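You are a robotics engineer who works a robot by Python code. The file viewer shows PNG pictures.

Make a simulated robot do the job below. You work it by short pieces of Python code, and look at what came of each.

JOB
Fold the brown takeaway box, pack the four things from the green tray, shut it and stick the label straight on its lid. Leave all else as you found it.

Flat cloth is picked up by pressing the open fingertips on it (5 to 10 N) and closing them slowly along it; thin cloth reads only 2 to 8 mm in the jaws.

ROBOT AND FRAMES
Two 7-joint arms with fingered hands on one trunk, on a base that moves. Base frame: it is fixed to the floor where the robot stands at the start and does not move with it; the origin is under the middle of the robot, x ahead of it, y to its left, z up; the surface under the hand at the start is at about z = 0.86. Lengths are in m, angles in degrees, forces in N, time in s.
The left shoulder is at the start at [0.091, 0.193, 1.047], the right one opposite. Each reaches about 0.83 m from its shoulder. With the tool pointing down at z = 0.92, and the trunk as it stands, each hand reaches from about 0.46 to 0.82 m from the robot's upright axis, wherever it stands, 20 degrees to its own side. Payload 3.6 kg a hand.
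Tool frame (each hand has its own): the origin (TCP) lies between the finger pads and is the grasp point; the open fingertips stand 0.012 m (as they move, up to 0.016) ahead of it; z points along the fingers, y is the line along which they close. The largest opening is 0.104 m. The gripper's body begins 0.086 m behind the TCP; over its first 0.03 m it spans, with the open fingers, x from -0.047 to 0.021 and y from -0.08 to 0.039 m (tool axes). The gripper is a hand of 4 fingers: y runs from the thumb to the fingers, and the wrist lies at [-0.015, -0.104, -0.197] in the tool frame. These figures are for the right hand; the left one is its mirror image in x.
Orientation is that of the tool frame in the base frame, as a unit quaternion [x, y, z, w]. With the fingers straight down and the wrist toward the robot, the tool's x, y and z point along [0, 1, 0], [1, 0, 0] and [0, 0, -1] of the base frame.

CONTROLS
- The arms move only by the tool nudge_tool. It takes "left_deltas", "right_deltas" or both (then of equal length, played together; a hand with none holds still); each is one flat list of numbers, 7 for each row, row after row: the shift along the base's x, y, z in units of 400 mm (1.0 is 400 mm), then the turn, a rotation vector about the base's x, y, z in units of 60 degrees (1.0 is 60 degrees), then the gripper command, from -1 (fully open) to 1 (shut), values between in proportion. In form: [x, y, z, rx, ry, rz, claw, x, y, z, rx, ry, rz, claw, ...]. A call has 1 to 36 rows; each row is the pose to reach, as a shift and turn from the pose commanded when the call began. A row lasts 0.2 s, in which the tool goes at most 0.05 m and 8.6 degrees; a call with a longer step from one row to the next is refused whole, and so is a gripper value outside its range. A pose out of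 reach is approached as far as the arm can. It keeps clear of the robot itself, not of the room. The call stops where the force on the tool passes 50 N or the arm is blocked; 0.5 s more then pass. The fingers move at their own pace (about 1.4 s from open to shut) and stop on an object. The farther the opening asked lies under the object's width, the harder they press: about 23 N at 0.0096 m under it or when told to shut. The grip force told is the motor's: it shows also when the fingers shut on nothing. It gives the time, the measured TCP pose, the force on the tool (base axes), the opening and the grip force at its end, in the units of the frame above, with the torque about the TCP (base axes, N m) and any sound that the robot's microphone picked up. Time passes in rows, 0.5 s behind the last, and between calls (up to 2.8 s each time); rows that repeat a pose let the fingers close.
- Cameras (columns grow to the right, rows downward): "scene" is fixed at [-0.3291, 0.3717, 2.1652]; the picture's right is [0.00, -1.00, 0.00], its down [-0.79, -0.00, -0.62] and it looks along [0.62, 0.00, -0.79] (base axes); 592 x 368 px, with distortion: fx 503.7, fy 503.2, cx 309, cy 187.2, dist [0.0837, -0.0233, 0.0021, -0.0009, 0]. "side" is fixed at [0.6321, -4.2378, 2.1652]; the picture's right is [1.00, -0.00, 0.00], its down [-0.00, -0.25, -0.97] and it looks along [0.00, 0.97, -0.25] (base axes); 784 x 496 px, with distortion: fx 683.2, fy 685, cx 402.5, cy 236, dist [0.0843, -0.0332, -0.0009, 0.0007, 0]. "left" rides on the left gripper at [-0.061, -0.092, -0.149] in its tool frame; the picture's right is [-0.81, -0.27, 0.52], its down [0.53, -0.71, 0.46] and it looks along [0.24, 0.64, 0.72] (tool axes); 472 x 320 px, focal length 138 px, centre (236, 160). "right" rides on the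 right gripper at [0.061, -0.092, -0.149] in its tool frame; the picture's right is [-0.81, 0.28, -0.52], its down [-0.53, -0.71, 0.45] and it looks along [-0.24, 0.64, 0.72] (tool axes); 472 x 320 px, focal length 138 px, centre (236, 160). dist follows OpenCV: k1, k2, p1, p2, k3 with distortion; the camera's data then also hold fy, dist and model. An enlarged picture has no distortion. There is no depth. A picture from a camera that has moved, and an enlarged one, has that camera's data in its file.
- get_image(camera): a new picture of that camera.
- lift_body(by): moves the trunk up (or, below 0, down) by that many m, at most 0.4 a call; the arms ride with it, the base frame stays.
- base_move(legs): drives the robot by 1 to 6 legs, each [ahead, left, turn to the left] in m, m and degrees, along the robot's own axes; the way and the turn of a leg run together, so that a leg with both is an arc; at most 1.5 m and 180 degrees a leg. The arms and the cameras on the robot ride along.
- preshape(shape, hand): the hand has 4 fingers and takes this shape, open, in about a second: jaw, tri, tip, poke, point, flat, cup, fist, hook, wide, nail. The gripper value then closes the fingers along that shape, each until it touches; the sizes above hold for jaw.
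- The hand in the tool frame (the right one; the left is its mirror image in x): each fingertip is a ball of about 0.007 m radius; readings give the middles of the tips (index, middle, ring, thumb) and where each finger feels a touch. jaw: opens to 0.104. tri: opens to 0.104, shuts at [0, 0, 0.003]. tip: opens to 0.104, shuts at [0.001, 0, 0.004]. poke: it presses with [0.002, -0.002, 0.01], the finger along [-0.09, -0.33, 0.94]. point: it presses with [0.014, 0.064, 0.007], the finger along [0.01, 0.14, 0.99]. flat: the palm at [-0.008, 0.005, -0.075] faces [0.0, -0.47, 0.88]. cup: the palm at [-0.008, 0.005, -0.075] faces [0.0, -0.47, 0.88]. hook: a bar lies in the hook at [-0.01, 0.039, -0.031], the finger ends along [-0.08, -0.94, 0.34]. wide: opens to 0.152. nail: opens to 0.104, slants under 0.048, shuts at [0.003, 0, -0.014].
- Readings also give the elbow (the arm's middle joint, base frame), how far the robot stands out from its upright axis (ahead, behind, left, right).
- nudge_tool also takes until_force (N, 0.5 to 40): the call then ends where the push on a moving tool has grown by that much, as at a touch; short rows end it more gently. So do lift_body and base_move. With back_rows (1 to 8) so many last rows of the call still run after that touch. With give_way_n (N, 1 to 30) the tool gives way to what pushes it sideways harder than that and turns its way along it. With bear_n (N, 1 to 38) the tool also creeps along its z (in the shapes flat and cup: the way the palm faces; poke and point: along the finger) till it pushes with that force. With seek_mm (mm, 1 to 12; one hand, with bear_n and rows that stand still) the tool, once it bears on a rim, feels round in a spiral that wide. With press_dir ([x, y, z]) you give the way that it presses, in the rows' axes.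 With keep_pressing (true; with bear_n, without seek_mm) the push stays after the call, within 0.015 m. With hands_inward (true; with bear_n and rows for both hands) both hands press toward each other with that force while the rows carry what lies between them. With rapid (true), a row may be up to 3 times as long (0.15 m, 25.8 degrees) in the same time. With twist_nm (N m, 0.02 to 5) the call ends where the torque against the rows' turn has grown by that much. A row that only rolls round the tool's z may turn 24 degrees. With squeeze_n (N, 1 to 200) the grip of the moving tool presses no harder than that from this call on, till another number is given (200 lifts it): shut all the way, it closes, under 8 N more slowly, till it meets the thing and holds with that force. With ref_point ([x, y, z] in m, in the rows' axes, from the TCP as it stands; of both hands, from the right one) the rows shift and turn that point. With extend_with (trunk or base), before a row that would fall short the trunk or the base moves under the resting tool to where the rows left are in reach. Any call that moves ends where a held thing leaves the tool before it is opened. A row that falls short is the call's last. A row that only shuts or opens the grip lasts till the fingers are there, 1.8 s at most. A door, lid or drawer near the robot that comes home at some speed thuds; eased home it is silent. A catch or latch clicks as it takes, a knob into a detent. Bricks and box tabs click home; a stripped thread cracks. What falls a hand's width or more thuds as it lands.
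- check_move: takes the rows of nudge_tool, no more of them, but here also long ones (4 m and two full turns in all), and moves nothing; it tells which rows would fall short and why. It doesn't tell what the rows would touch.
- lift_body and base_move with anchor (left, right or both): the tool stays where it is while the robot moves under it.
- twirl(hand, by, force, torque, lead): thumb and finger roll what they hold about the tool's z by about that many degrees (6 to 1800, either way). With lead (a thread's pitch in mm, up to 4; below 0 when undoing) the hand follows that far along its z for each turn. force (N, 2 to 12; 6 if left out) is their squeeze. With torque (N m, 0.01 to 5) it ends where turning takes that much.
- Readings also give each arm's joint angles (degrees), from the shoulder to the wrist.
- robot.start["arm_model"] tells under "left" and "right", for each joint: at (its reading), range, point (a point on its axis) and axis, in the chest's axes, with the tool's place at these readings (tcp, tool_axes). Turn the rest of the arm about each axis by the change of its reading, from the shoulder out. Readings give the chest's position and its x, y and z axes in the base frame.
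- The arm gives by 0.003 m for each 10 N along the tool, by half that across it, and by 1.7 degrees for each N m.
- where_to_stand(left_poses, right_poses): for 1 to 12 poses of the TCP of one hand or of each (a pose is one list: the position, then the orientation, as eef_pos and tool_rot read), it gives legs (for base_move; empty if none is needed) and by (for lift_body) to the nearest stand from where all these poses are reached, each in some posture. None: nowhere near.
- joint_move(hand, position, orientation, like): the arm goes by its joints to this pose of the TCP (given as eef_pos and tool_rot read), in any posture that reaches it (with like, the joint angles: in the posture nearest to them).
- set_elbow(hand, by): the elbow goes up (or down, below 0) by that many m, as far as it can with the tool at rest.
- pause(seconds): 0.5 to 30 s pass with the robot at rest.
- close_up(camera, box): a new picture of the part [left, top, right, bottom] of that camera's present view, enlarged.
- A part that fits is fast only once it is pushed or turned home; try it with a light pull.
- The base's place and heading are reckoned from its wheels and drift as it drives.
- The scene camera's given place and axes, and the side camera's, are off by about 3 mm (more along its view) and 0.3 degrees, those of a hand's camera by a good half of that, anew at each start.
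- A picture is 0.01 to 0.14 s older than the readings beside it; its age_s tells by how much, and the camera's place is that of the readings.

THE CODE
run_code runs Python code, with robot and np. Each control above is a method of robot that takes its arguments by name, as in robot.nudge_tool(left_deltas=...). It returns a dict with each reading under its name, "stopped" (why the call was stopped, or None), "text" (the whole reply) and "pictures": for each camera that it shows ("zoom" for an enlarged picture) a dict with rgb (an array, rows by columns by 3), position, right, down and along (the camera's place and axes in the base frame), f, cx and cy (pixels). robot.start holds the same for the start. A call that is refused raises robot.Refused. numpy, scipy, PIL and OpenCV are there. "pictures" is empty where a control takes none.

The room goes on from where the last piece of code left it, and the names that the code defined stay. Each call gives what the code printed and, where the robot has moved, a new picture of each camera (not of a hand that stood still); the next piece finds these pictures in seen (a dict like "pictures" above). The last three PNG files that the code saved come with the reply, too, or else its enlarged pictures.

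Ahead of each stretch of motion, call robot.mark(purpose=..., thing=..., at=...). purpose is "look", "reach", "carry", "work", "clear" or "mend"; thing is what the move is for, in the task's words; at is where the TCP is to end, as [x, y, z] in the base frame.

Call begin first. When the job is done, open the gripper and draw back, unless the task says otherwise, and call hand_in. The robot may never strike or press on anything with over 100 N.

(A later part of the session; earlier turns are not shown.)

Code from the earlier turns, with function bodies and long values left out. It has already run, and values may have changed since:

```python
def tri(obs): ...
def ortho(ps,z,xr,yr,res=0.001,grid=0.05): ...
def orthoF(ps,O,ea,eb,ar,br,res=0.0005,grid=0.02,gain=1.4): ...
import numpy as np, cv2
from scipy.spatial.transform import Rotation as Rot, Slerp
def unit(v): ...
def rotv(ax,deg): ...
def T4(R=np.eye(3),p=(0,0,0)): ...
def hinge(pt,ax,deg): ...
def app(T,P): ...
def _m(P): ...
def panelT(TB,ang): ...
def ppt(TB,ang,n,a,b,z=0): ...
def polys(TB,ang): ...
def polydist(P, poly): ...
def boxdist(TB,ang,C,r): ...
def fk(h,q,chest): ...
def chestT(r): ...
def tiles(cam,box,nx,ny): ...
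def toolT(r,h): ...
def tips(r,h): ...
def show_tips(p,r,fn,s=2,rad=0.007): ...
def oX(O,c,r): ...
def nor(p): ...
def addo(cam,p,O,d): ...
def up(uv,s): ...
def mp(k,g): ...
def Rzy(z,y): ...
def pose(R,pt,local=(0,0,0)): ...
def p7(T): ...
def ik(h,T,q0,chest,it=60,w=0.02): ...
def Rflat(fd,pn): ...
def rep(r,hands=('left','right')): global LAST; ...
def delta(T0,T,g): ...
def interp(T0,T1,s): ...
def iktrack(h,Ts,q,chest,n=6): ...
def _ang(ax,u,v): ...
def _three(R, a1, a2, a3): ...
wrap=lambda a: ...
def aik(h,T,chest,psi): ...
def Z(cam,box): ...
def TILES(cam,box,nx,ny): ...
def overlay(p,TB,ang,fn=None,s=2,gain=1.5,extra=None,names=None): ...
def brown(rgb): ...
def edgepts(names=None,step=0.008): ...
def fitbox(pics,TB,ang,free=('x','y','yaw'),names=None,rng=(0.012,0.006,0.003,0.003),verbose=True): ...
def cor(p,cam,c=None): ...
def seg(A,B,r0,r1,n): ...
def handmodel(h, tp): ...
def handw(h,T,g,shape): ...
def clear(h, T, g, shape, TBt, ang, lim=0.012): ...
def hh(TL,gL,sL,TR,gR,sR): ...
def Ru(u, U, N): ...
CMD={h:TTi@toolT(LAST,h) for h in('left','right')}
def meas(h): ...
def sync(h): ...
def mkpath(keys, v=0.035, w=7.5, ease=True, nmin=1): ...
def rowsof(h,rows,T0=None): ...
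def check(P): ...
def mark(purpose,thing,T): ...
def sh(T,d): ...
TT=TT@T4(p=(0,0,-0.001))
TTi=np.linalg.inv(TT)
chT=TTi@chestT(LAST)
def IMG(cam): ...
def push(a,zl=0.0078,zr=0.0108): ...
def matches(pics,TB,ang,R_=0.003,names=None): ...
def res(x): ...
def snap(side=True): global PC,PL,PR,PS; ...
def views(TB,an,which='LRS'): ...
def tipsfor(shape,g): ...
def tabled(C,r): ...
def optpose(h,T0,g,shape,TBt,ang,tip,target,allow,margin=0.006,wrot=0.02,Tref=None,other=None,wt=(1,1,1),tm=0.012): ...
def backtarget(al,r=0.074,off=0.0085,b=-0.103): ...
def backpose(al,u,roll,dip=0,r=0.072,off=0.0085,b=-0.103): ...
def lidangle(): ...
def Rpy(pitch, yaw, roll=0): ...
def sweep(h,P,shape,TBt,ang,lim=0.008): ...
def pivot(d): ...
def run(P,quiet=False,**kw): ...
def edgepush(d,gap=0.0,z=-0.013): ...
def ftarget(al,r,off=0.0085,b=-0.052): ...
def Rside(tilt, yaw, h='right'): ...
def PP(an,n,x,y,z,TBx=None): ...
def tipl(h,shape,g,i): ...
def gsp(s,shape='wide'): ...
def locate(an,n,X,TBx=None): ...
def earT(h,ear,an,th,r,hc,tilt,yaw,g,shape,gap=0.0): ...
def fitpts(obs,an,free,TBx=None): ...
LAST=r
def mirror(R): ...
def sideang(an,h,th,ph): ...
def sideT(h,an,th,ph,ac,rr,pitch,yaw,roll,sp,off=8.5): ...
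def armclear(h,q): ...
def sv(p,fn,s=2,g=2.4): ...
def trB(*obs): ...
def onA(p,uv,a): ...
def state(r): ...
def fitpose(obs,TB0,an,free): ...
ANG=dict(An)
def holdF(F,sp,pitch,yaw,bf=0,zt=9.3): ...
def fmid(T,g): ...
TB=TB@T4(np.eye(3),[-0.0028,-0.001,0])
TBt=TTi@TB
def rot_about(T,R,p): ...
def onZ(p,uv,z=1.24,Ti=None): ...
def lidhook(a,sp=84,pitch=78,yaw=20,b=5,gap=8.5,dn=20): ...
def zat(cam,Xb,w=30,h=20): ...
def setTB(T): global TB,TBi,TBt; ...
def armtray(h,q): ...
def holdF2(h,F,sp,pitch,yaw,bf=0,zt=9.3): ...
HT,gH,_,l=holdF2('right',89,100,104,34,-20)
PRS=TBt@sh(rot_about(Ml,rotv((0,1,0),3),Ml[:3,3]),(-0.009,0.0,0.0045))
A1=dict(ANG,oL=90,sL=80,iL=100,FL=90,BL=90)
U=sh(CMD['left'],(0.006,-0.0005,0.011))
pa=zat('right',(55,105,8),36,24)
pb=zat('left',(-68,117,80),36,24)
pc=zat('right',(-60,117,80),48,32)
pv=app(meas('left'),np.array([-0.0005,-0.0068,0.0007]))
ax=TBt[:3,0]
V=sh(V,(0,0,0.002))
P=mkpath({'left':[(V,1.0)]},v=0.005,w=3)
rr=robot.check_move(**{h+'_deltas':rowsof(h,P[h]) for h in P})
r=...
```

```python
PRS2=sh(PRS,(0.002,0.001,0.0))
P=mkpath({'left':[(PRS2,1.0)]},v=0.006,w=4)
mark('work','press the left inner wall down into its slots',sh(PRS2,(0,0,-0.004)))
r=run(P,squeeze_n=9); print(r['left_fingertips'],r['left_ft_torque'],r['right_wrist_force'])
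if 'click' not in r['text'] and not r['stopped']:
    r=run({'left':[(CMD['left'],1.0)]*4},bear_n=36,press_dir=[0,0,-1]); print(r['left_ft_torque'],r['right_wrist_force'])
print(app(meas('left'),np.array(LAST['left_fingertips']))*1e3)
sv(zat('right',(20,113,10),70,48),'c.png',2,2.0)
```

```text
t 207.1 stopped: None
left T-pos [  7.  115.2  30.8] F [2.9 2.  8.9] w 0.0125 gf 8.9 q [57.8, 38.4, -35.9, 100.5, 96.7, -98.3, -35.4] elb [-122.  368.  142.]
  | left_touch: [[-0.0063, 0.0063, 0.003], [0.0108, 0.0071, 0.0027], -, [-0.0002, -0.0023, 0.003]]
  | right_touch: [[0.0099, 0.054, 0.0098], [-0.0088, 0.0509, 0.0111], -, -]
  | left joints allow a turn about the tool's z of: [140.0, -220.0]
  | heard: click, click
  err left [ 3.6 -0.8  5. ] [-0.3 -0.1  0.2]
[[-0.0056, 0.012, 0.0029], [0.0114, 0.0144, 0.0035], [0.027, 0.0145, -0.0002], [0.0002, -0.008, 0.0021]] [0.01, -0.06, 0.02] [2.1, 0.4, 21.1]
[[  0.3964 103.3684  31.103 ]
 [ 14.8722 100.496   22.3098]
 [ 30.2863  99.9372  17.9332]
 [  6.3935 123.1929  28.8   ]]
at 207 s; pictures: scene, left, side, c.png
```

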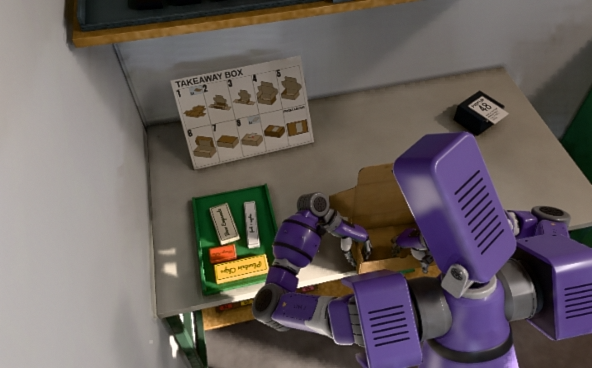

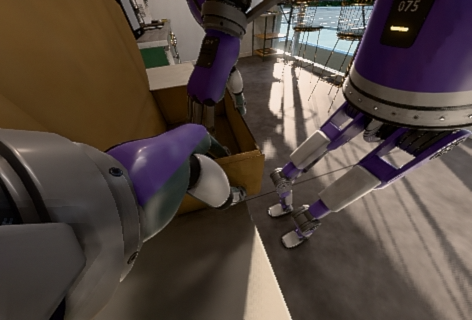

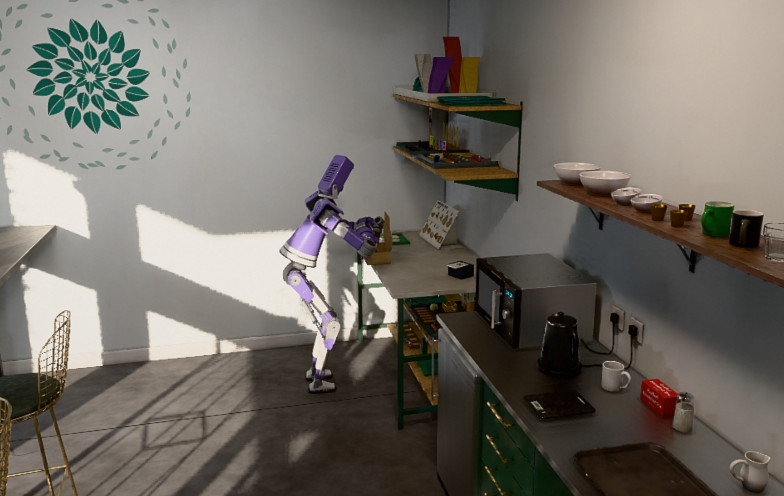

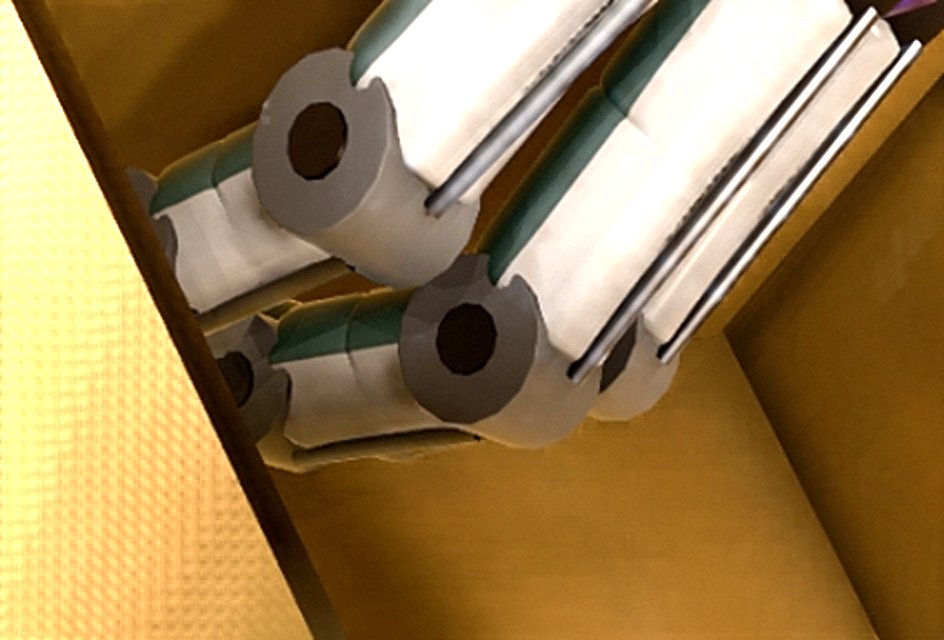

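```python
ANG.update(oL=90,sL=90,iL=90,FL=90,BL=90,F=91.5)
TBn=T4(np.eye(3),np.array([.120,-.005,.001])); D=TBn@np.linalg.inv(TBt)
Lm=sh(meas('left'),(0,0,0.0003)); Rm=sh(CMD['right'],(0,0,0.0135))
print((CMD['right'][:3,3]*1e3).round(1),(meas('right')[:3,3]*1e3).round(1))
Dm=interp(np.eye(4),D,0.5)
P=mkpath({'left':[(Lm,1.0),(Dm@Lm,1.0),(D@Lm,1.0),(D@Lm,1.0)],'right':[(Rm,gH),(Dm@Rm,gH),(D@Rm,gH),(D@CMD['right'],gH)]},v=[0.008,0.018,0.018,0.008])
rr=robot.check_move(**{h+'_deltas':rowsof(h,P[h]) for h in P}); print(len(P['left']),rr['text'][:100])
if 'every row' in rr['text']:
    mark('carry','the box, fully onto the table',D@Lm)
    r=run(P,squeeze_n=200); setTB(TT@TBn)
    snap(); T2,a2=fitbox([PL,PR,PS,PC],TB,ANG,free=('x','y','yaw','B','lid','lL','lR','lF'),rng=(0.008,0.005,0.003))
    print((TTi@T2)[:3,3]*1e3,np.degrees(Rot.from_matrix((TTi@T2)[:3,:3]).as_rotvec()),{k:round(float(v),1) for k,v in a2.items()})
    views(T2,a2,'RSC')
```

```text
[-25.4 -37.4  13.6] [-21.1 -33.8  21.9]
9 every row is in reach
left fingertips at the last pose, as now bent (base frame): [[0.448, 0.245, 0.
t 209.4 stopped: None
left T-pos [ 75.4 113.4  30.7] F [2.  1.  1.5] w 0.0106 gf 23.2 q [66.8, 31.7, -37.4, 83.0, 94.4, -100.7, -40.6] elb [-79. 337. 152.]
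right T-pos [ 53.2 -38.8  23.1] F [-1.4 -2.5 22. ] w 0.0812 gf 0.0 q [79.0, 36.8, -71.1, 123.4, 47.6, -82.4, 40.6] elb [ -68. -361.  194.]
  | left_touch: [[-0.0057, 0.0076, 0.0033], [0.0109, 0.0079, 0.0021], [0.0284, 0.0079, 0.0002], [0.0002, -0.0027, 0.0009]]
  | right_touch: [[0.0095, 0.0508, 0.0107], [-0.009, 0.0481, 0.0124], -, -]
  | left joints allow a turn about the tool's z of: [70.0, -230.0]
  | right joints allow a turn about the tool's z of: [150.0, -200.0]
  err left [ 1.5  0.4 -0.4] [-0.   0.1 -0.2]
  err right [3.2 2.3 9.5] [ 1.3 -1.5  0. ]
n 909 med 1.79 {'x': np.float64(-1.4), 'y': np.float64(-1.91), 'yaw': np.float64(-0.07), 'B': np.float64(-1.61), 'lid': np.float64(2.28), 'lL': np.float64(-0.68), 'lR': np.float64(-1.14), 'lF': np.float64(-2.18)} {np.str_('lR'): 41, np.str_('oL'): 68, np.str_('B'): 42, np.str_('BR'): 43, np.str_('sL'): 31, np.str_('FL'): 41, np.str_('lid'): 23, np.str_('base'): 129, np.str_('lF'): 63, np.str_('sR'): 22, np.str_('lL'): 54, np.str_('F'): 123, np.str_('iL'): 54, np.str_('FR'): 29, np.str_('iR'): 51, np.str_('oR'): 75, np.str_('BL'): 20}
[118.5987  -6.911    1.    ] [ 0.      0.     -0.0687] {'B': 89.2, 'BL': 90.0, 'BR': 90.0, 'F': 91.5, 'FL': 90.0, 'FR': 90.0, 'lid': 2.3, 'oR': 90.0, 'sR': 90.0, 'iR': 90.0, 'lL': -0.7, 'lR': -1.1, 'lF': -0.2, 'oL': 90.0, 'sL': 90.0, 'iL': 90.0}
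at 209 s; pictures: scene, right, left, side, a.png, b.png, c.png
```

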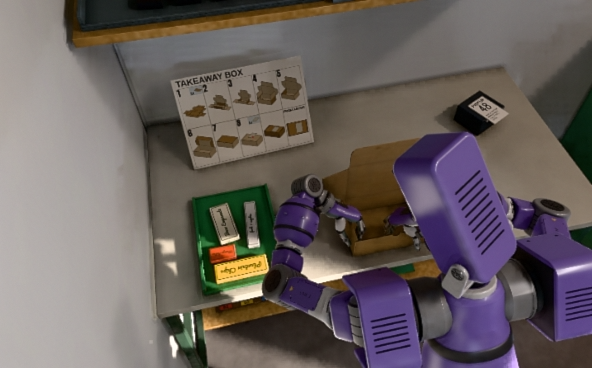

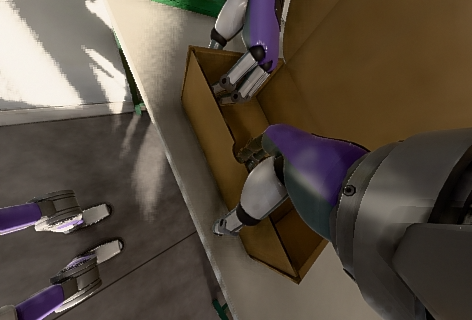

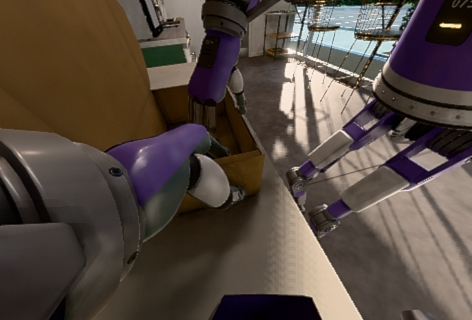

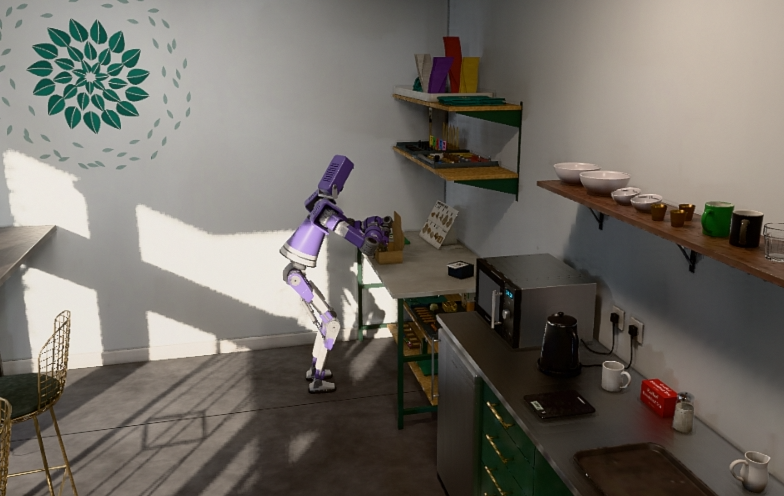

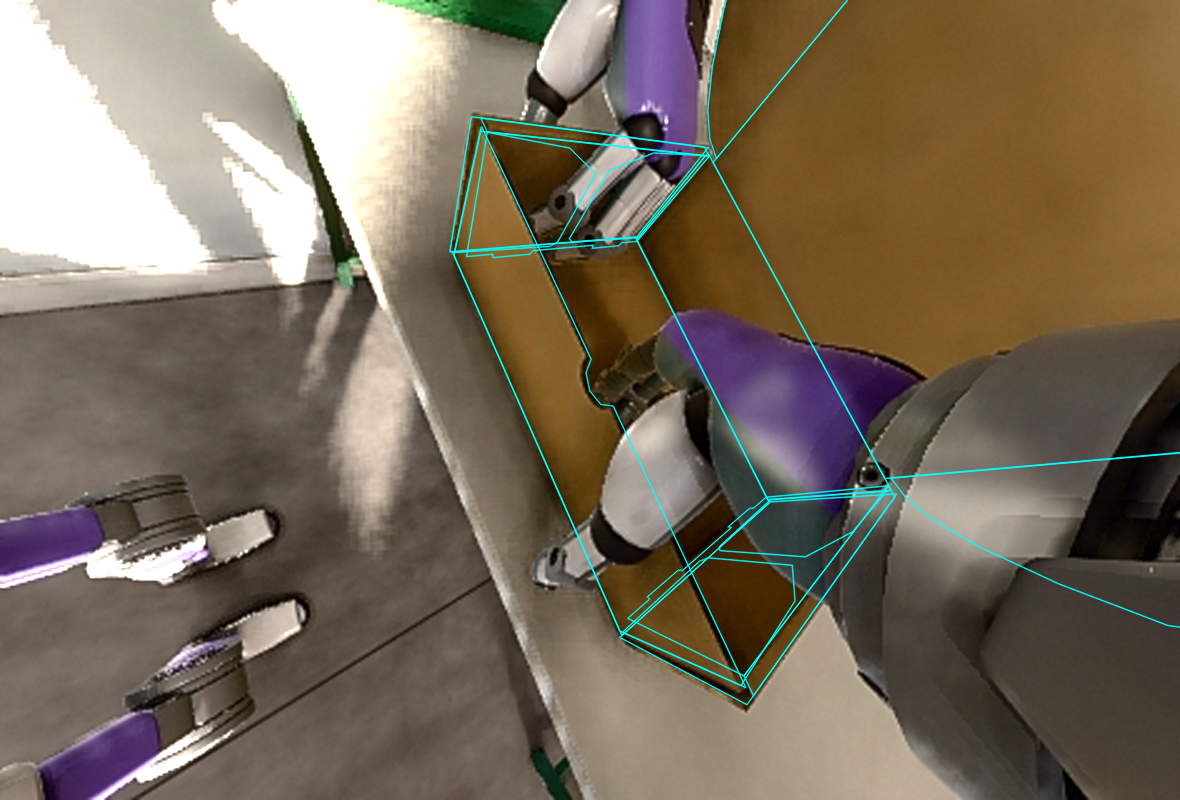

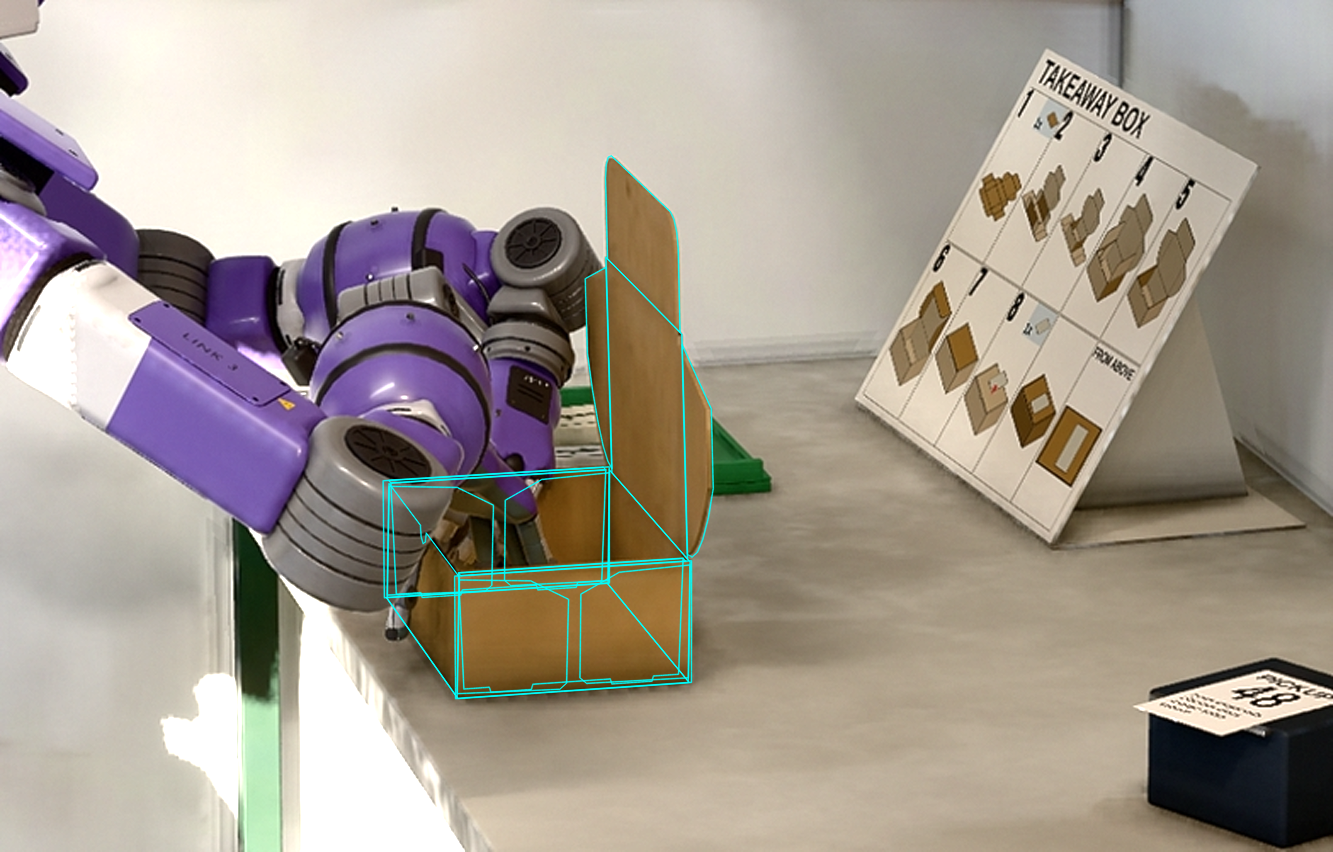

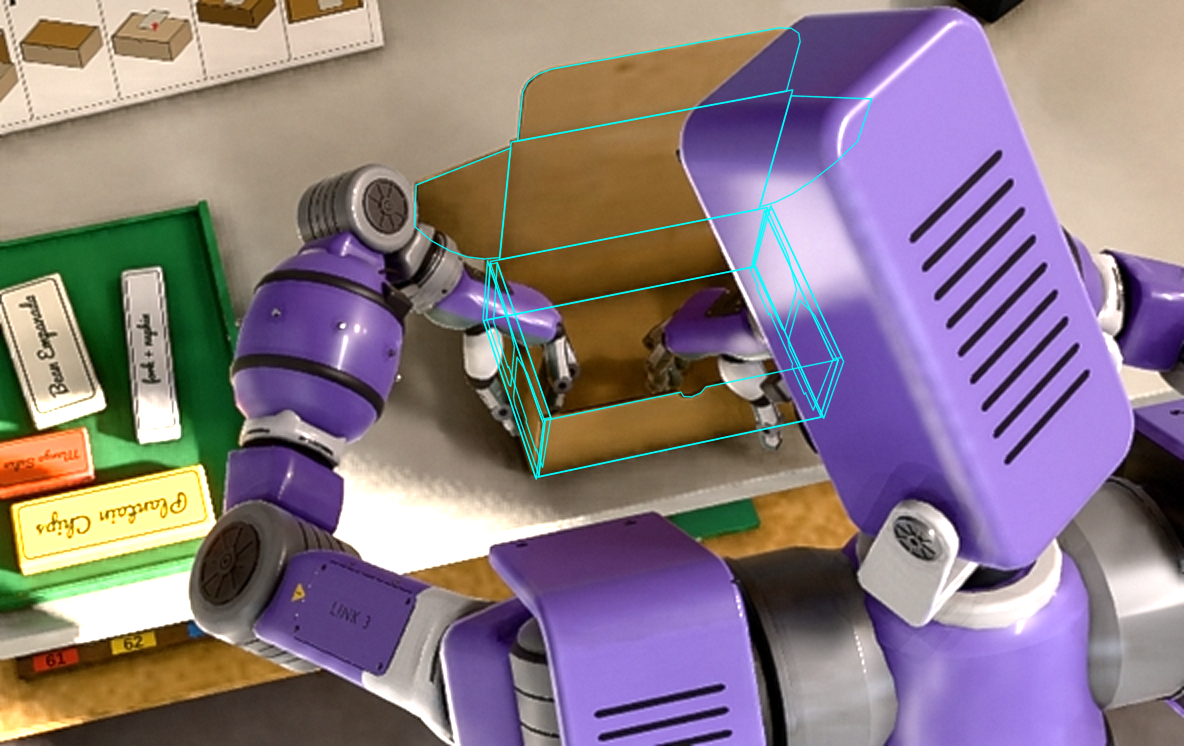

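```python
setTB(T2); ANG.update(B=90,lid=1.3,lL=-0.5,lR=-1,lF=0)
def flapT(h,an,th,r,s,R,sp,i=2,idx=(0,1,2),gap=0.0):
    n='lL' if h=='left' else 'lR'; sg=1 if h=='left' else -1; a=dict(an); a[n]=th; g=gsp(sp,'jaw')
    T=pose(R,PP(a,n,157.9+s,sg*(110.2+r),-8.25),tipl(h,'jaw',g,i))
    L=locate(a,n,app(T,np.array([tipl(h,'jaw',g,j) for j in idx])))
    return sh(T,-panelT(TBt,a)[n][:3,2]*((L[:,2].max()+8.25+gap)/1e3)),g,a
def Rs(h,tilt,yaw,roll=0):
    # roll: about the table's b axis, + tips the top of the hand away from the robot
    return rotv((0,1,0),roll)@Rside(tilt,yaw,h)
FK=[(0,53,8,8,6,72),(25,53,8,8,6,72),(50,52,8,6,5,72),(75,51,7,4,3,72),(98,50,6,2,0,72)]
KL=[]
for th,r_,tl,yw,rl,sp in FK:
    T,g,a=flapT('left',ANG,th,r_,53,Rs('left',tl,yw,rl),sp); KL.append((T,g)); print(th,(T[:3,3]*1e3).round(),clear('left',T,g,'jaw',TBt,a,0.012),'| hh',hh(T,g,'jaw',meas('right'),gH,'jaw'))
g72=KL[0][1]; L0=CMD['left']
a1=pose(rotv((0,1,0),-8)@L0[:3,:3],L0[:3,3]+(-0.002,0.0,0.022))
a2_=pose(interp(a1,KL[0][0],0.25)[:3,:3],(0.075,0.135,0.105))
a3=pose(interp(a1,KL[0][0],0.75)[:3,:3],(0.135,0.2,0.145))
a4=sh(KL[0][0],(0.008,0.042,0)); a5=sh(KL[0][0],(0.006,0.004,0))
P=mkpath({'left':[(sh(L0,(0,0,0.001)),0.6),(a1,0.2),(a2_,0.1),(a3,g72),(a4,g72),(a5,g72)]},v=[0.01,0.025,0.035,0.04,0.03,0.02])
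sweep('left',P,'jaw',TBt,ANG,0.008); check(P)
tr=iktrack('left',[T for T,g in P['left']]+[T for T,g in KL],np.array(LAST['left_joint angles'],float),chT,n=2)
for i,(q,e,pts) in enumerate(tr): print(i,q.round(),np.round(e,3),(pts[3]*1e3).round(),armtray('left',q))
```

```text
0 [170. 151. 167.] lL:tip2+0 lL:tip1+3 lL:mid+5 lL:tip0+6 | hh 149(tht,prox)
25 [147. 149. 166.] lL:tip1+0 lL:tip2+0 lL:tip0+2 lL:mid+10 | hh 141(tht,prox)
50 [129. 141. 165.] lL:tip0+0 lL:tip1+0 lL:tip2+4 | hh 132(tht,prox)
75 [115. 128. 164.] lL:tip0+0 lL:tip1+1 lL:tip2+7 | hh 120(tht,prox)
98 [107. 111. 162.] lL:tip0+0 lL:tip1+2 lL:tip2+7 | hh 105(tht,prox)
  row 0 iL:tip1-5 iL:tip2-5 iL:tip0-4 lL:wrist-4 iL:palm-2 sL:palm-2 FL:tip2-1 oL:palm-1 FL:tip0+0 FL:tip1+0 lL:cuff+1 oL:tip1+2 oL:tip2+2 oL:tht+3 oL:tip0+3 BL:palm+4 FL:tht+5 iL:mid+5 oL:thm+6
  row 1 lL:wrist-4 iL:palm-2 sL:palm-2 oL:palm+0 iL:tip2+1 lL:cuff+1 iL:tip0+2 iL:tip1+2 BL:palm+5 FL:tip0+6 FL:tip1+6 FL:tip2+6
  row 2 lL:wrist+2
  row 5 iL:tip2+4 iL:tip1+6
  row 6 iL:tip2-5 sL:tip2-4 iL:tip1+0 sL:tip1+0 oL:tip2+2 iL:mid+3 sL:mid+3 FL:tip2+5 oL:tip1+6 FL:tip1+7 iL:tip0+8 oL:mid+8 sL:tip0+8
  row 7 oL:tip2-2 sL:tip2-2 iL:tip2+0 iL:tip1+5 sL:tip1+5 oL:tip1+6
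  row 8 oL:tip2+6 sL:tip2+6
  row 18 lL:tip0+7
  row 22 lL:tip2+7
  row 23 lL:tip2+6
24 rows: ['every row is in reach']
0 [  67.   32.  -37.   84.   95. -101.  -40.] 0.0 [-81. 339. 150.] tray 83 table 110 bmax 399
1 [  67.   32.  -37.   84.   95. -101.  -40.] 0.0 [-81. 339. 151.] tray 83 table 110 bmax 399
2 [ 66.  33. -36.  89.  93. -99. -39.] 0.0 [-86. 347. 151.] tray 89 table 113 bmax 407
3 [ 65.  35. -34.  95.  93. -98. -38.] 0.0 [-91. 355. 153.] tray 99 table 118 bmax 415
4 [ 65.  36. -32.  95.  95. -98. -35.] 0.0 [-92. 360. 155.] tray 104 table 120 bmax 419
5 [ 64.  37. -29.  95.  98. -96. -31.] 0.0 [-101.  368.  155.] tray 104 table 124 bmax 427
6 [ 61.  39. -25.  96. 101. -94. -26.] 0.0 [-113.  377.  152.] tray 104 table 129 bmax 436
7 [ 58.  41. -21.  96. 104. -91. -22.] 0.0 [-125.  386.  150.] tray 103 table 132 bmax 445
8 [ 55.  42. -19.  96. 106. -89. -19.] 0.0 [-137.  393.  148.] tray 102 table 130 bmax 452
9 [ 53.  43. -16.  96. 108. -87. -17.] 0.0 [-147.  399.  147.] tray 99 table 128 bmax 458
10 [ 50.  44. -13.  96. 110. -84. -14.] 0.0 [-158.  404.  146.] tray 95 table 126 bmax 463
11 [ 48.  45. -10.  95. 112. -82. -11.] 0.0 [-168.  408.  145.] tray 92 table 122 bmax 468
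12 [ 45.  46.  -8.  94. 113. -79.  -9.] 0.0 [-177.  412.  143.] tray 89 table 118 bmax 471
13 [ 43.  46.  -5.  94. 114. -76.  -5.] 0.0 [-185.  414.  141.] tray 87 table 114 bmax 473
14 [ 41.  46.  -3.  94. 115. -73.  -2.] 0.0 [-193.  415.  139.] tray 85 table 111 bmax 475
15 [ 39.  47.  -2.  95. 115. -69.   2.] 0.0 [-201.  416.  137.] tray 84 table 110 bmax 477
16 [ 37.  47.  -0.  96. 115. -64.   7.] 0.0 [-208.  417.  135.] tray 85 table 109 bmax 477
17 [ 34.  47.   0.  99. 113. -58.  14.] 0.0 [-216.  417.  133.] tray 87 table 109 bmax 477
18 [ 32.  47.   0. 102. 110. -51.  23.] 0.0 [-224.  419.  132.] tray 91 table 112 bmax 478
19 [ 31.  48.  -1. 105. 106. -44.  32.] 0.0 [-229.  422.  134.] tray 95 table 115 bmax 481
20 [ 31.  49.  -2. 106. 103. -40.  39.] 0.0 [-230.  424.  136.] tray 98 table 117 bmax 484
21 [ 31.  48.  -3. 107. 101. -39.  40.] 0.0 [-229.  424.  136.] tray 97 table 117 bmax 483
22 [ 32.  48.  -6. 110.  97. -36.  45.] 0.0 [-225.  422.  135.] tray 97 table 117 bmax 481
23 [ 33.  48.  -8. 111.  94. -35.  47.] 0.0 [-223.  421.  134.] tray 96 table 116 bmax 480
24 [ 32.  49.  -8. 113.  93. -34.  49.] 0.0 [-227.  422.  135.] tray 99 table 118 bmax 482
25 [ 26.  50.  -5. 117.  92. -32.  50.] 0.0 [-248.  430.  139.] tray 112 table 129 bmax 489
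26 [ 22.  50.  -3. 120.  95. -32.  47.] 0.0 [-260.  429.  137.] tray 115 table 133 bmax 489
27 [ 20.  48.  -3. 121.  97. -32.  41.] 0.0 [-268.  421.  127.] tray 111 table 129 bmax 481
28 [ 20.  44.  -4. 121.  99. -32.  35.] 0.0 [-269.  407.  113.] tray 102 table 119 bmax 467
at 209 s; pictures: scene, side
```

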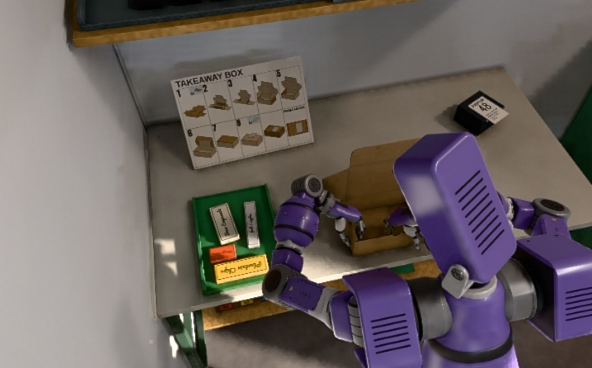

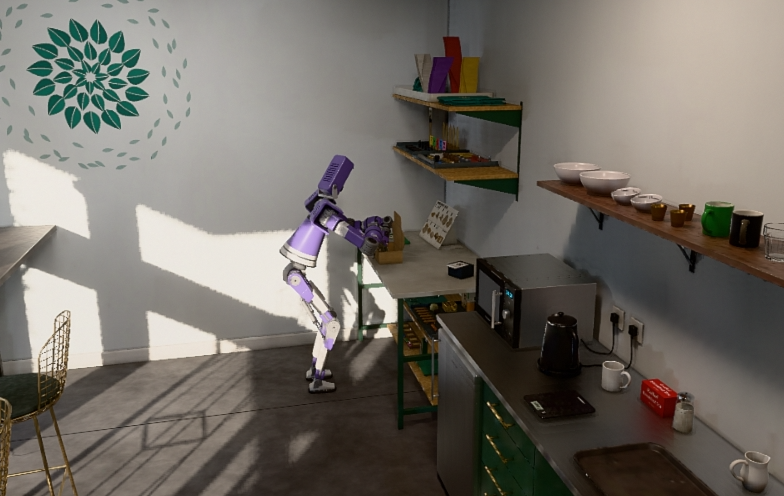

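```python
a2_=pose(interp(a1,KL[0][0],0.18)[:3,:3],(0.072,0.117,0.108))
a3=pose(interp(a1,KL[0][0],0.75)[:3,:3],(0.128,0.2,0.155)); a4=sh(KL[0][0],(0.006,0.044,0))
P=mkpath({'left':[(sh(L0,(0,0,0.001)),0.6),(a1,0.2),(a2_,0.1),(a3,g72),(a4,g72),(a5,g72)]},v=[0.01,0.025,0.035,0.04,0.03,0.02])
sweep('left',{'left':P['left'][2:]},'jaw',TBt,ANG,0.008)
mark('reach',"the lid's left flap",a5)
r=run(P)
if not r['stopped']:
    P=mkpath({'left':KL},v=0.014,w=6)
    mark('work',"fold the lid's left flap",KL[-1][0])
    r=run(P); print(r['right_wrist_force'])
snap(); views(TB,dict(ANG,lL=98),'LRS')
```

```text
row 0 lL:wrist+0 lL:cuff+7 iL:palm+8 iL:tip2+8 sL:palm+8
  row 21 lL:tip2+6
  row 22 lL:tip2+6
t 215.4 stopped: None
left T-pos [176.7 155.4 165.3] F [-0.3 -0.3 -0.1] w 0.0556 gf 0.1 q [33.5, 50.4, -10.2, 110.1, 97.2, -32.5, 45.7] elb [-222.  430.  143.]
  | right_touch: [-, [-0.0084, 0.0502, 0.0109], -, -]
  | left joints allow a turn about the tool's z of: [130.0, -170.0]
  err left [ 0.3  0.6 -1.6] [-0.2  0.  -0.1]
t 217.5 stopped: None
left T-pos [106.6 111.1 163.2] F [1.1 2.4 0.6] w 0.0567 gf 0.0 q [20.8, 46.2, -5.4, 120.8, 101.6, -29.9, 33.4] elb [-269.  414.  120.]
  | left_touch: [[-0.0101, 0.0394, 0.0117], -, -, -]
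  | right_touch: [-, [-0.0085, 0.0503, 0.0105], -, -]
  | left joints allow a turn about the tool's z of: [190.0, -180.0]
  err left [-0.3  0.3  1.2] [-0.2 -0.1  0.2]
[-4.0, -5.4, 23.0]
at 217 s; pictures: scene, left, side, a.png, b.png, c.png
```

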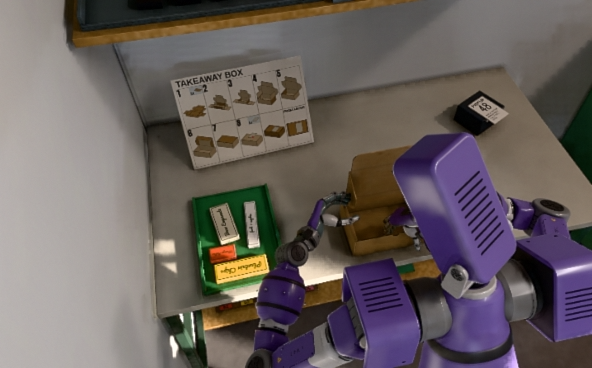

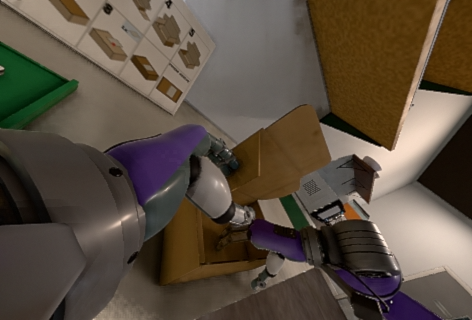

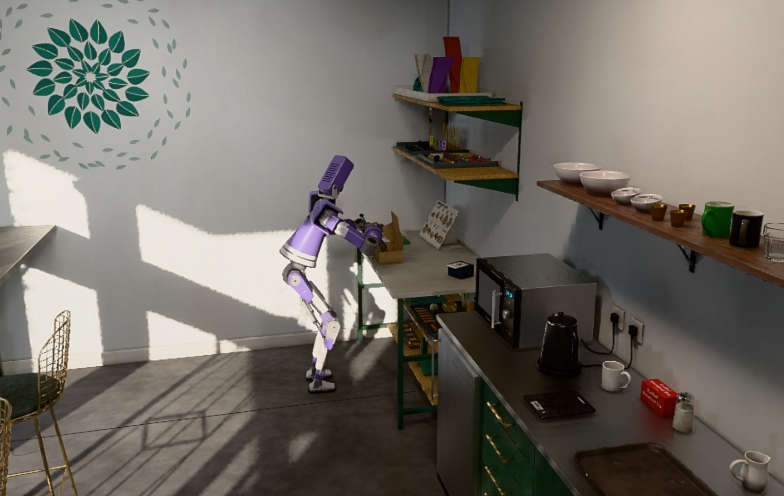

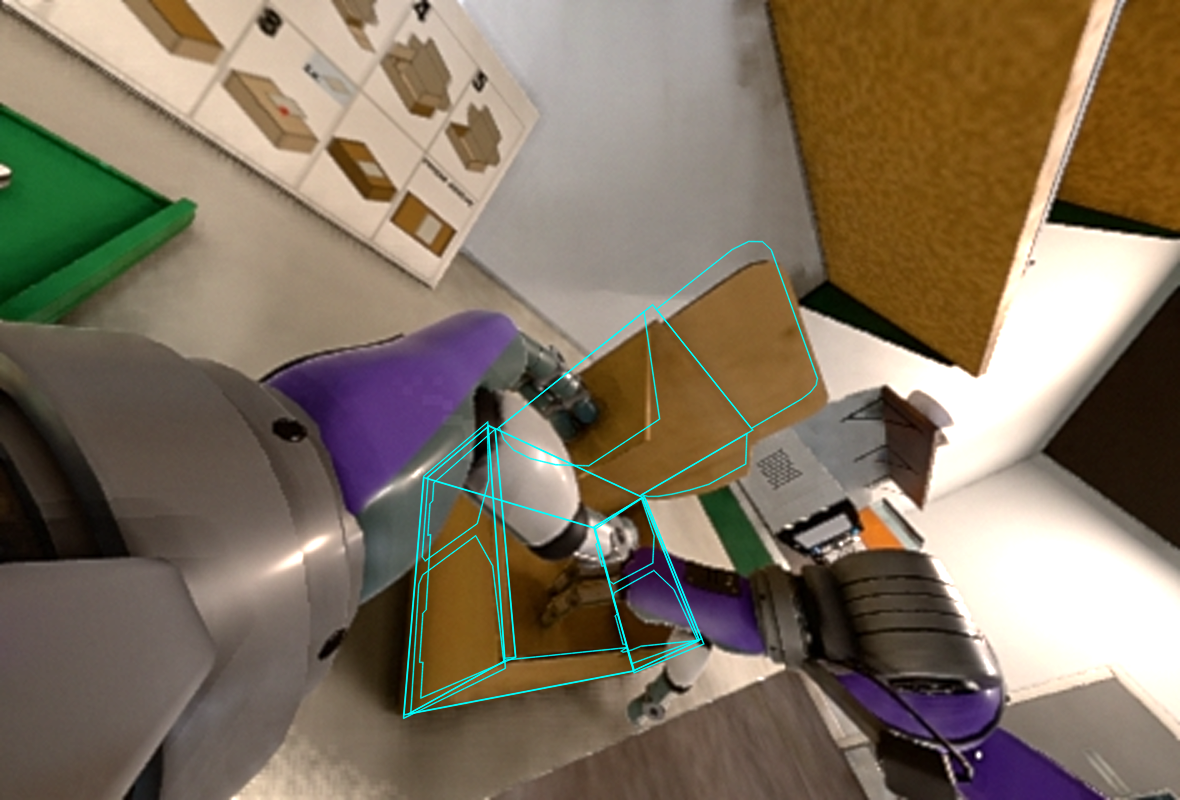

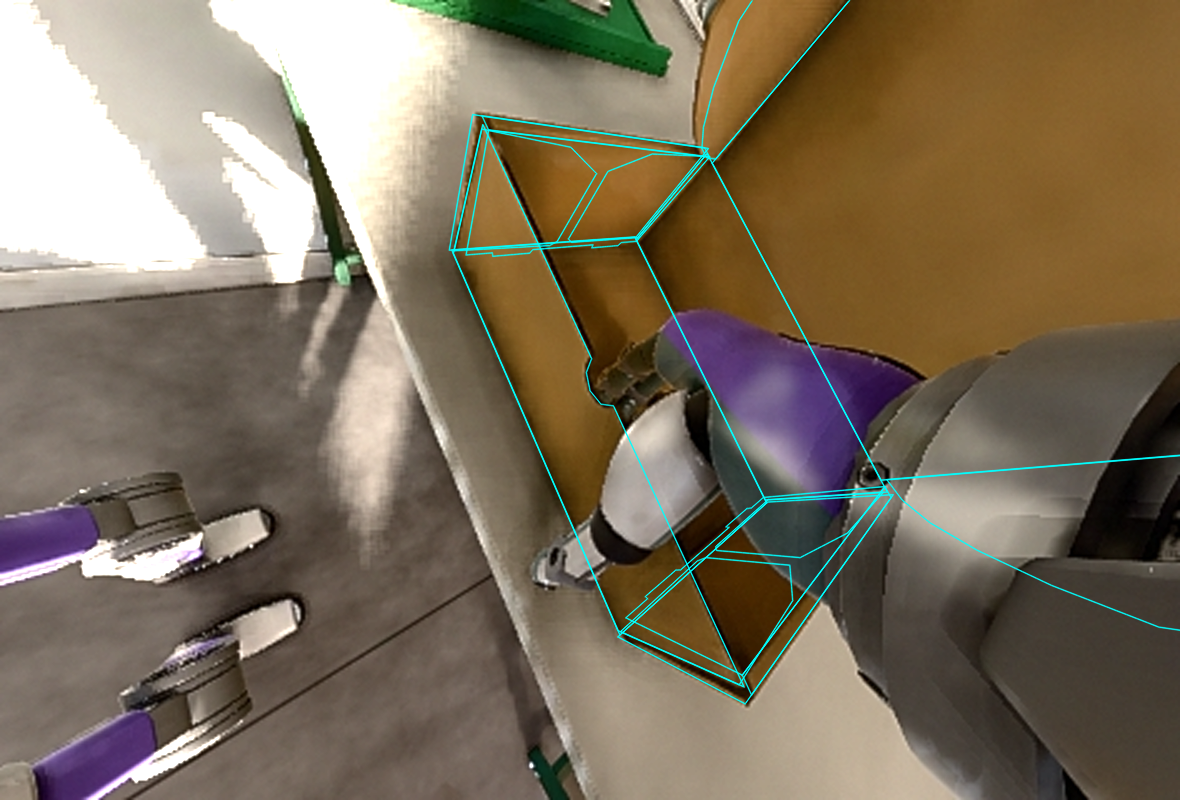

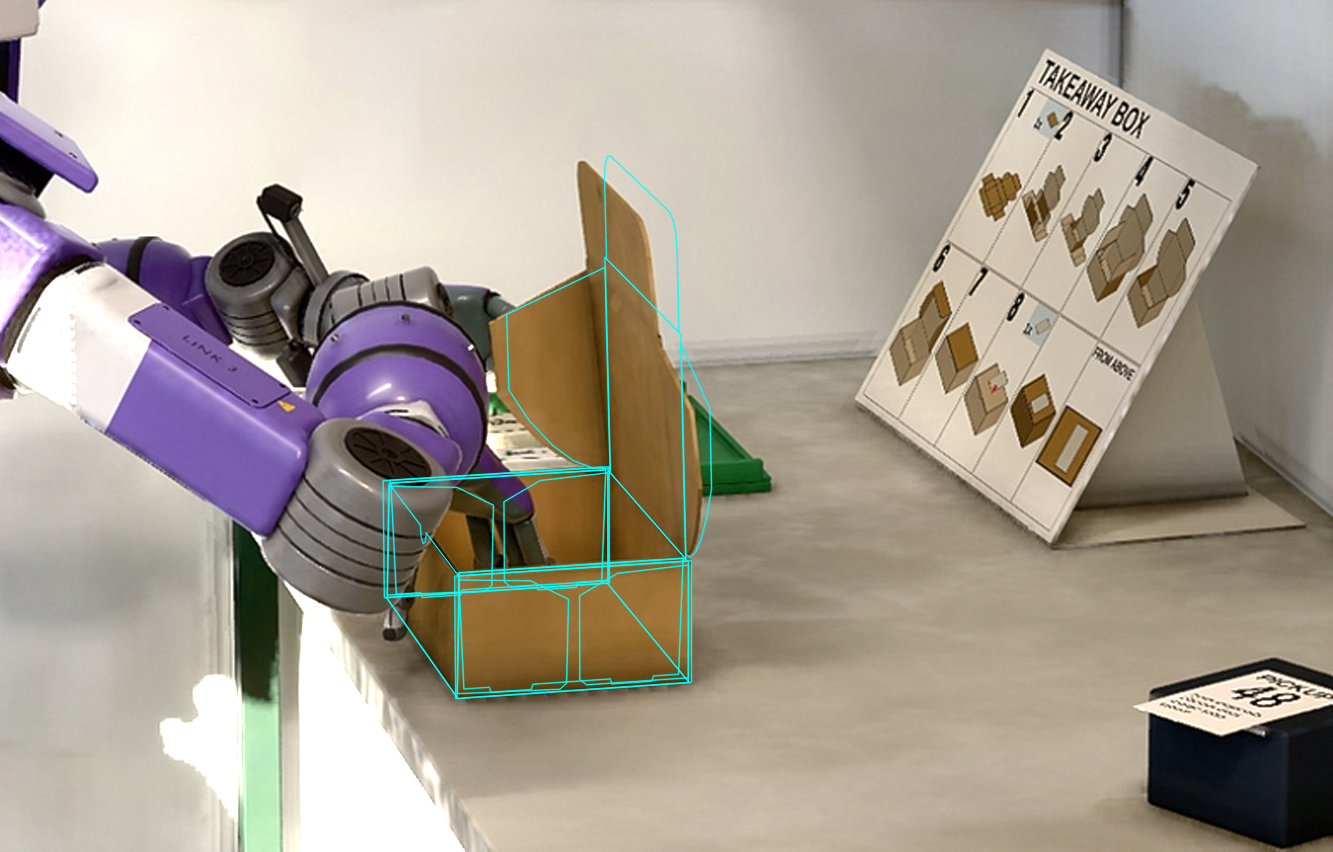

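```python
An=dict(ANG,lid=2.5,lL=52)
def ffT(an,lam,ph,pitch,b=70,r=58,h='left'):
    a=dict(an,lid=lam,lF=ph); R=Rpy(pitch,0,0); R=mirror(R) if h=='left' else R
    return pose(R,PP(a,'lF',308.8+r,b,0),(0,0,0.003)),a
FFK=[(2.5,0,72),(0.5,12,50),(-2.5,35,34),(-4,65,20),(-5,97,8)]
KFF=[]
for lam,ph,pi in FFK:
    T,a=ffT(An,lam,ph,pi); KFF.append((T,1.0)); print(ph,(T[:3,3]*1e3).round(),clear('left',T,0.96,'jaw',TBt,a,0.012),'| hh',hh(T,0.96,'jaw',meas('right'),gH,'jaw'))
rl_=[flapT('left',dict(ANG,lid=lam),th,r_,53,Rs('left',tl,yw,0),72)[:2] for th,r_,tl,yw,lam in[(72,49,9,6,3.5),(46,52,14,12,2.5)]]
G0=KFF[0][0]; g50=gsp(50,'jaw')
b1=pose(interp(rl_[-1][0],G0,0.3)[:3,:3],(0.135,0.185,0.225)); b2=pose(interp(rl_[-1][0],G0,0.7)[:3,:3],(0.155,0.135,0.315)); b3=sh(G0,(-0.010,0.004,0.042))
P=mkpath({'left':rl_+[(b1,g72),(b2,g50),(b3,g50),(G0,g50)]},v=[0.012,0.014,0.035,0.04,0.03,0.02])
sweep('left',P,'jaw',TBt,An,0.008); check(P)
tr=iktrack('left',[T for T,g in P['left']]+[T for T,g in KFF],np.array(LAST['left_joint angles'],float),chT,n=3)
for i,(q,e,pts) in enumerate(tr):
    if i%2==0 or i>=len(tr)-6: print(i,q.round(),np.round(e,3),(pts[3]*1e3).round(),(pts[5]*1e3).round(),armtray('left',q))
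```

```text
0 [186.  63. 294.] lF:tip2-1 lF:tip0+0 lF:tip1+0 lF:tht+1 lF:mid+5 lF:thm+9 | hh 126(cam,wrist)
12 [180.  63. 292.] lF:tip2-2 lF:tip0-1 lF:tht+0 lF:tip1+0 lF:mid+2 lF:thm+12 | hh 70(cam,wrist)
35 [169.  63. 283.] lF:tip2-2 lF:tht+0 lF:tip0+0 lF:tip1+0 lF:mid+3 lF:thm+11 | hh 34(cam,wrist)
65 [153.  63. 262.] lF:tip2-1 lF:tip0+0 lF:tip1+0 lF:tht+1 lF:mid+7 lF:thm+7 | hh 2(cam,cam)
97 [148.  63. 231.] lF:tip0+0 lF:tip1+0 lF:tip2+0 lF:tht+1 lF:thm+2 lF:mid+11 | hh 15(cam,cam)
  row 0 lL:mid-9 lL:tip2+2 lL:prox+3 lL:tip1+5 lL:tip0+7
  row 1 lL:tip2-8 lL:mid-7 lL:tip1-6 lL:tip0-4
  row 2 lL:tip0-8 lL:tip1-7 lL:tip2-3 lL:mid+5
  row 3 lL:tip0+5 lL:tip1+6
19 rows: ['every row is in reach']
0 [ 20.  47.  -5. 121. 101. -29.  34.] 0.0 [-270.  418.  124.] [ -6. 309. 169.] tray 106 table 123 bmax 478
2 [ 20.  53.  -6. 123.  89. -24.  47.] 0.0 [-268.  437.  146.] [-10. 312. 182.] tray 120 table 139 bmax 497
4 [ 20.  54.  -2. 128.  67. -30.  67.] 0.0 [-265.  444.  155.] [-15. 313. 217.] tray 146 table 161 bmax 504
6 [ 26.  66.   3. 130.  69. -39.  69.] 0.0 [-249.  477.  214.] [-12. 330. 295.] tray 199 table 219 bmax 536
8 [ 48.  69.  -8. 133.  66. -55.  73.] 0.0 [-207.  481.  247.] [-10. 305. 364.] tray 240 table 262 bmax 541
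10 [ 77.  59. -24. 132.  61. -79.  72.] 0.0 [-126.  450.  255.] [ -4. 253. 428.] tray 206 table 224 bmax 509
12 [ 95.  47. -37. 129.  54. -96.  70.] 0.0 [-59. 405. 284.] [  3. 189. 467.] tray 204 table 230 bmax 464
14 [ 110.   34.  -53.  122.   47. -107.   67.] 0.0 [ -8. 344. 333.] [ 11. 101. 489.] tray 242 table 272 bmax 404
16 [ 111.   31.  -56.  120.   45. -108.   66.] 0.0 [ -0. 329. 336.] [ 20.  80. 482.] tray 244 table 276 bmax 388
18 [ 106.   32.  -58.  121.   40. -105.   67.] 0.0 [ -3. 332. 313.] [ 25.  78. 449.] tray 222 table 253 bmax 392
19 [ 106.   32.  -58.  121.   40. -105.   67.] 0.0 [ -3. 332. 313.] [ 25.  78. 449.] tray 222 table 253 bmax 392
20 [ 101.   37.  -67.  136.   12. -101.   74.] 0.0 [-19. 353. 285.] [-27.  78. 376.] tray 195 table 225 bmax 412
21 [ 96.  39. -79. 141. -16. -99.  78.] 0.0 [-32. 363. 258.] [-53.  78. 307.] tray 172 table 200 bmax 422
22 [ 89.  40. -91. 139. -44. -98.  84.] 0.0 [-48. 367. 227.] [-69.  78. 231.] tray 146 table 171 bmax 426
23 [ 84.  39. -99. 130. -66. -97.  93.] 0.0 [-60. 364. 201.] [-62.  78. 155.] tray 126 table 120 bmax 423
at 217 s; pictures: scene, side
```

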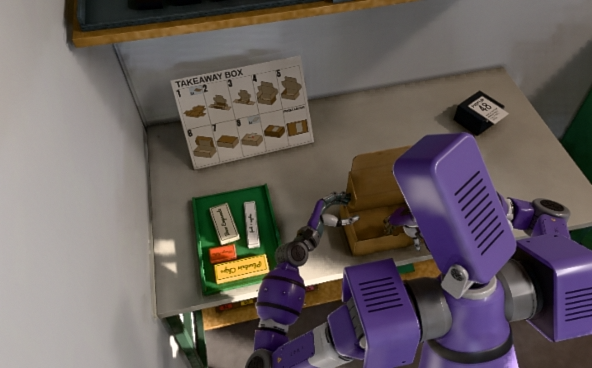

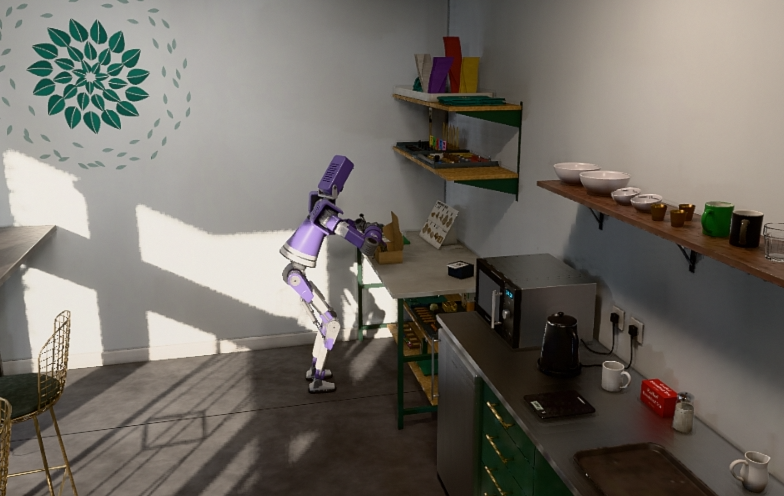

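```python
def ffT(an,lam,ph,pitch,b=65,r=59,lean=38):
    a=dict(an,lid=lam,lF=ph); R=mirror(Rpy(pitch,0,0))@rotv((0,1,0),-lean)
    return pose(R,PP(a,'lF',308.8+r,b,0),(0,0,0.003)),a
FFK=[(2.5,0,76),(0.5,12,52),(-2.5,35,35),(-4,65,19),(-5,97,3)]
KFF=[]
for lam,ph,pi in FFK:
    T,a=ffT(An,lam,ph,pi); KFF.append((T,1.0)); print(ph,(T[:3,3]*1e3).round(),T[:3,2].round(2),clear('left',T,0.96,'jaw',TBt,a,0.012),'| hh',hh(T,0.96,'jaw',meas('right'),gH,'jaw'))
G0=KFF[0][0]
b1=pose(interp(rl_[-1][0],G0,0.35)[:3,:3],(0.14,0.18,0.225)); b2=pose(interp(rl_[-1][0],G0,0.8)[:3,:3],(0.165,0.135,0.315)); b3=sh(G0,-G0[:3,2]*0.04+(0,0,0.008))
P=mkpath({'left':rl_+[(b1,g72),(b2,g50),(b3,g50),(G0,g50)]},v=[0.012,0.014,0.035,0.04,0.03,0.02])
sweep('left',{'left':P['left'][3:]},'jaw',TBt,An,0.008); check(P)
tr=iktrack('left',[T for T,g in P['left']]+[T for T,g in KFF],np.array(LAST['left_joint angles'],float),chT,n=3)
for i,(q,e,pts) in enumerate(tr):
    if i>=len(tr)-6: print(i,q.round(),np.round(e,3),(pts[3]*1e3).round(),(pts[5]*1e3).round(),armtray('left',q))
```

```text
0 [186.  60. 294.] [ 0.19 -0.62 -0.76] lF:tip0-1 lF:tht+1 lF:tip1+1 lF:tip2+3 lF:mid+6 lF:thm+7 | hh 167(tht,wrist)
12 [180.  60. 292.] [ 0.49 -0.62 -0.62] lF:tip0-2 lF:tht+0 lF:mid+2 lF:tip1+3 lF:tip2+6 lF:thm+10 | hh 157(cam,wrist)
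35 [169.  60. 284.] [ 0.65 -0.62 -0.45] lF:tip0-2 lF:tht+0 lF:tip1+2 lF:mid+3 lF:tip2+5 lF:thm+9 | hh 130(cam,cam)
65 [152.  60. 262.] [ 0.75 -0.62 -0.26] lF:tip0-1 lF:tht+1 lF:tip1+1 lF:tip2+3 lF:mid+7 lF:thm+7 | hh 99(cam,cam)
97 [147.  60. 230.] [ 0.79 -0.62 -0.04] lF:tip1-1 lF:tip2-1 lF:tip0+0 lF:tht+1 lF:thm+3 lF:mid+10 | hh 108(cam,cam)
13 rows: ['every row is in reach']
12 [ 84.  44. -36. 123.  55. -72.  70.] 0.0 [-66. 395. 239.] [ 49. 193. 411.] tray 164 table 187 bmax 455
13 [ 84.  44. -36. 123.  55. -72.  70.] 0.0 [-66. 395. 239.] [ 49. 193. 411.] tray 164 table 187 bmax 455
14 [ 68.  49. -34. 134.  29. -53.  70.] 0.0 [-112.  413.  197.] [  8. 193. 343.] tray 151 table 166 bmax 472
15 [ 52.  47. -30. 137.   4. -37.  71.] 0.0 [-155.  407.  151.] [-11. 193. 282.] tray 151 table 156 bmax 466
16 [ 33.  37. -21. 133. -19. -15.  69.] 0.0 [-216.  368.   89.] [-20. 193. 211.] tray 118 table 125 bmax 427
17 [ 23.  18. -11. 121. -31.  17.  60.] 0.0 [-263.  281.   40.] [ -4. 193. 134.] tray 102 table 80 bmax 341
at 217 s; pictures: scene, side
```

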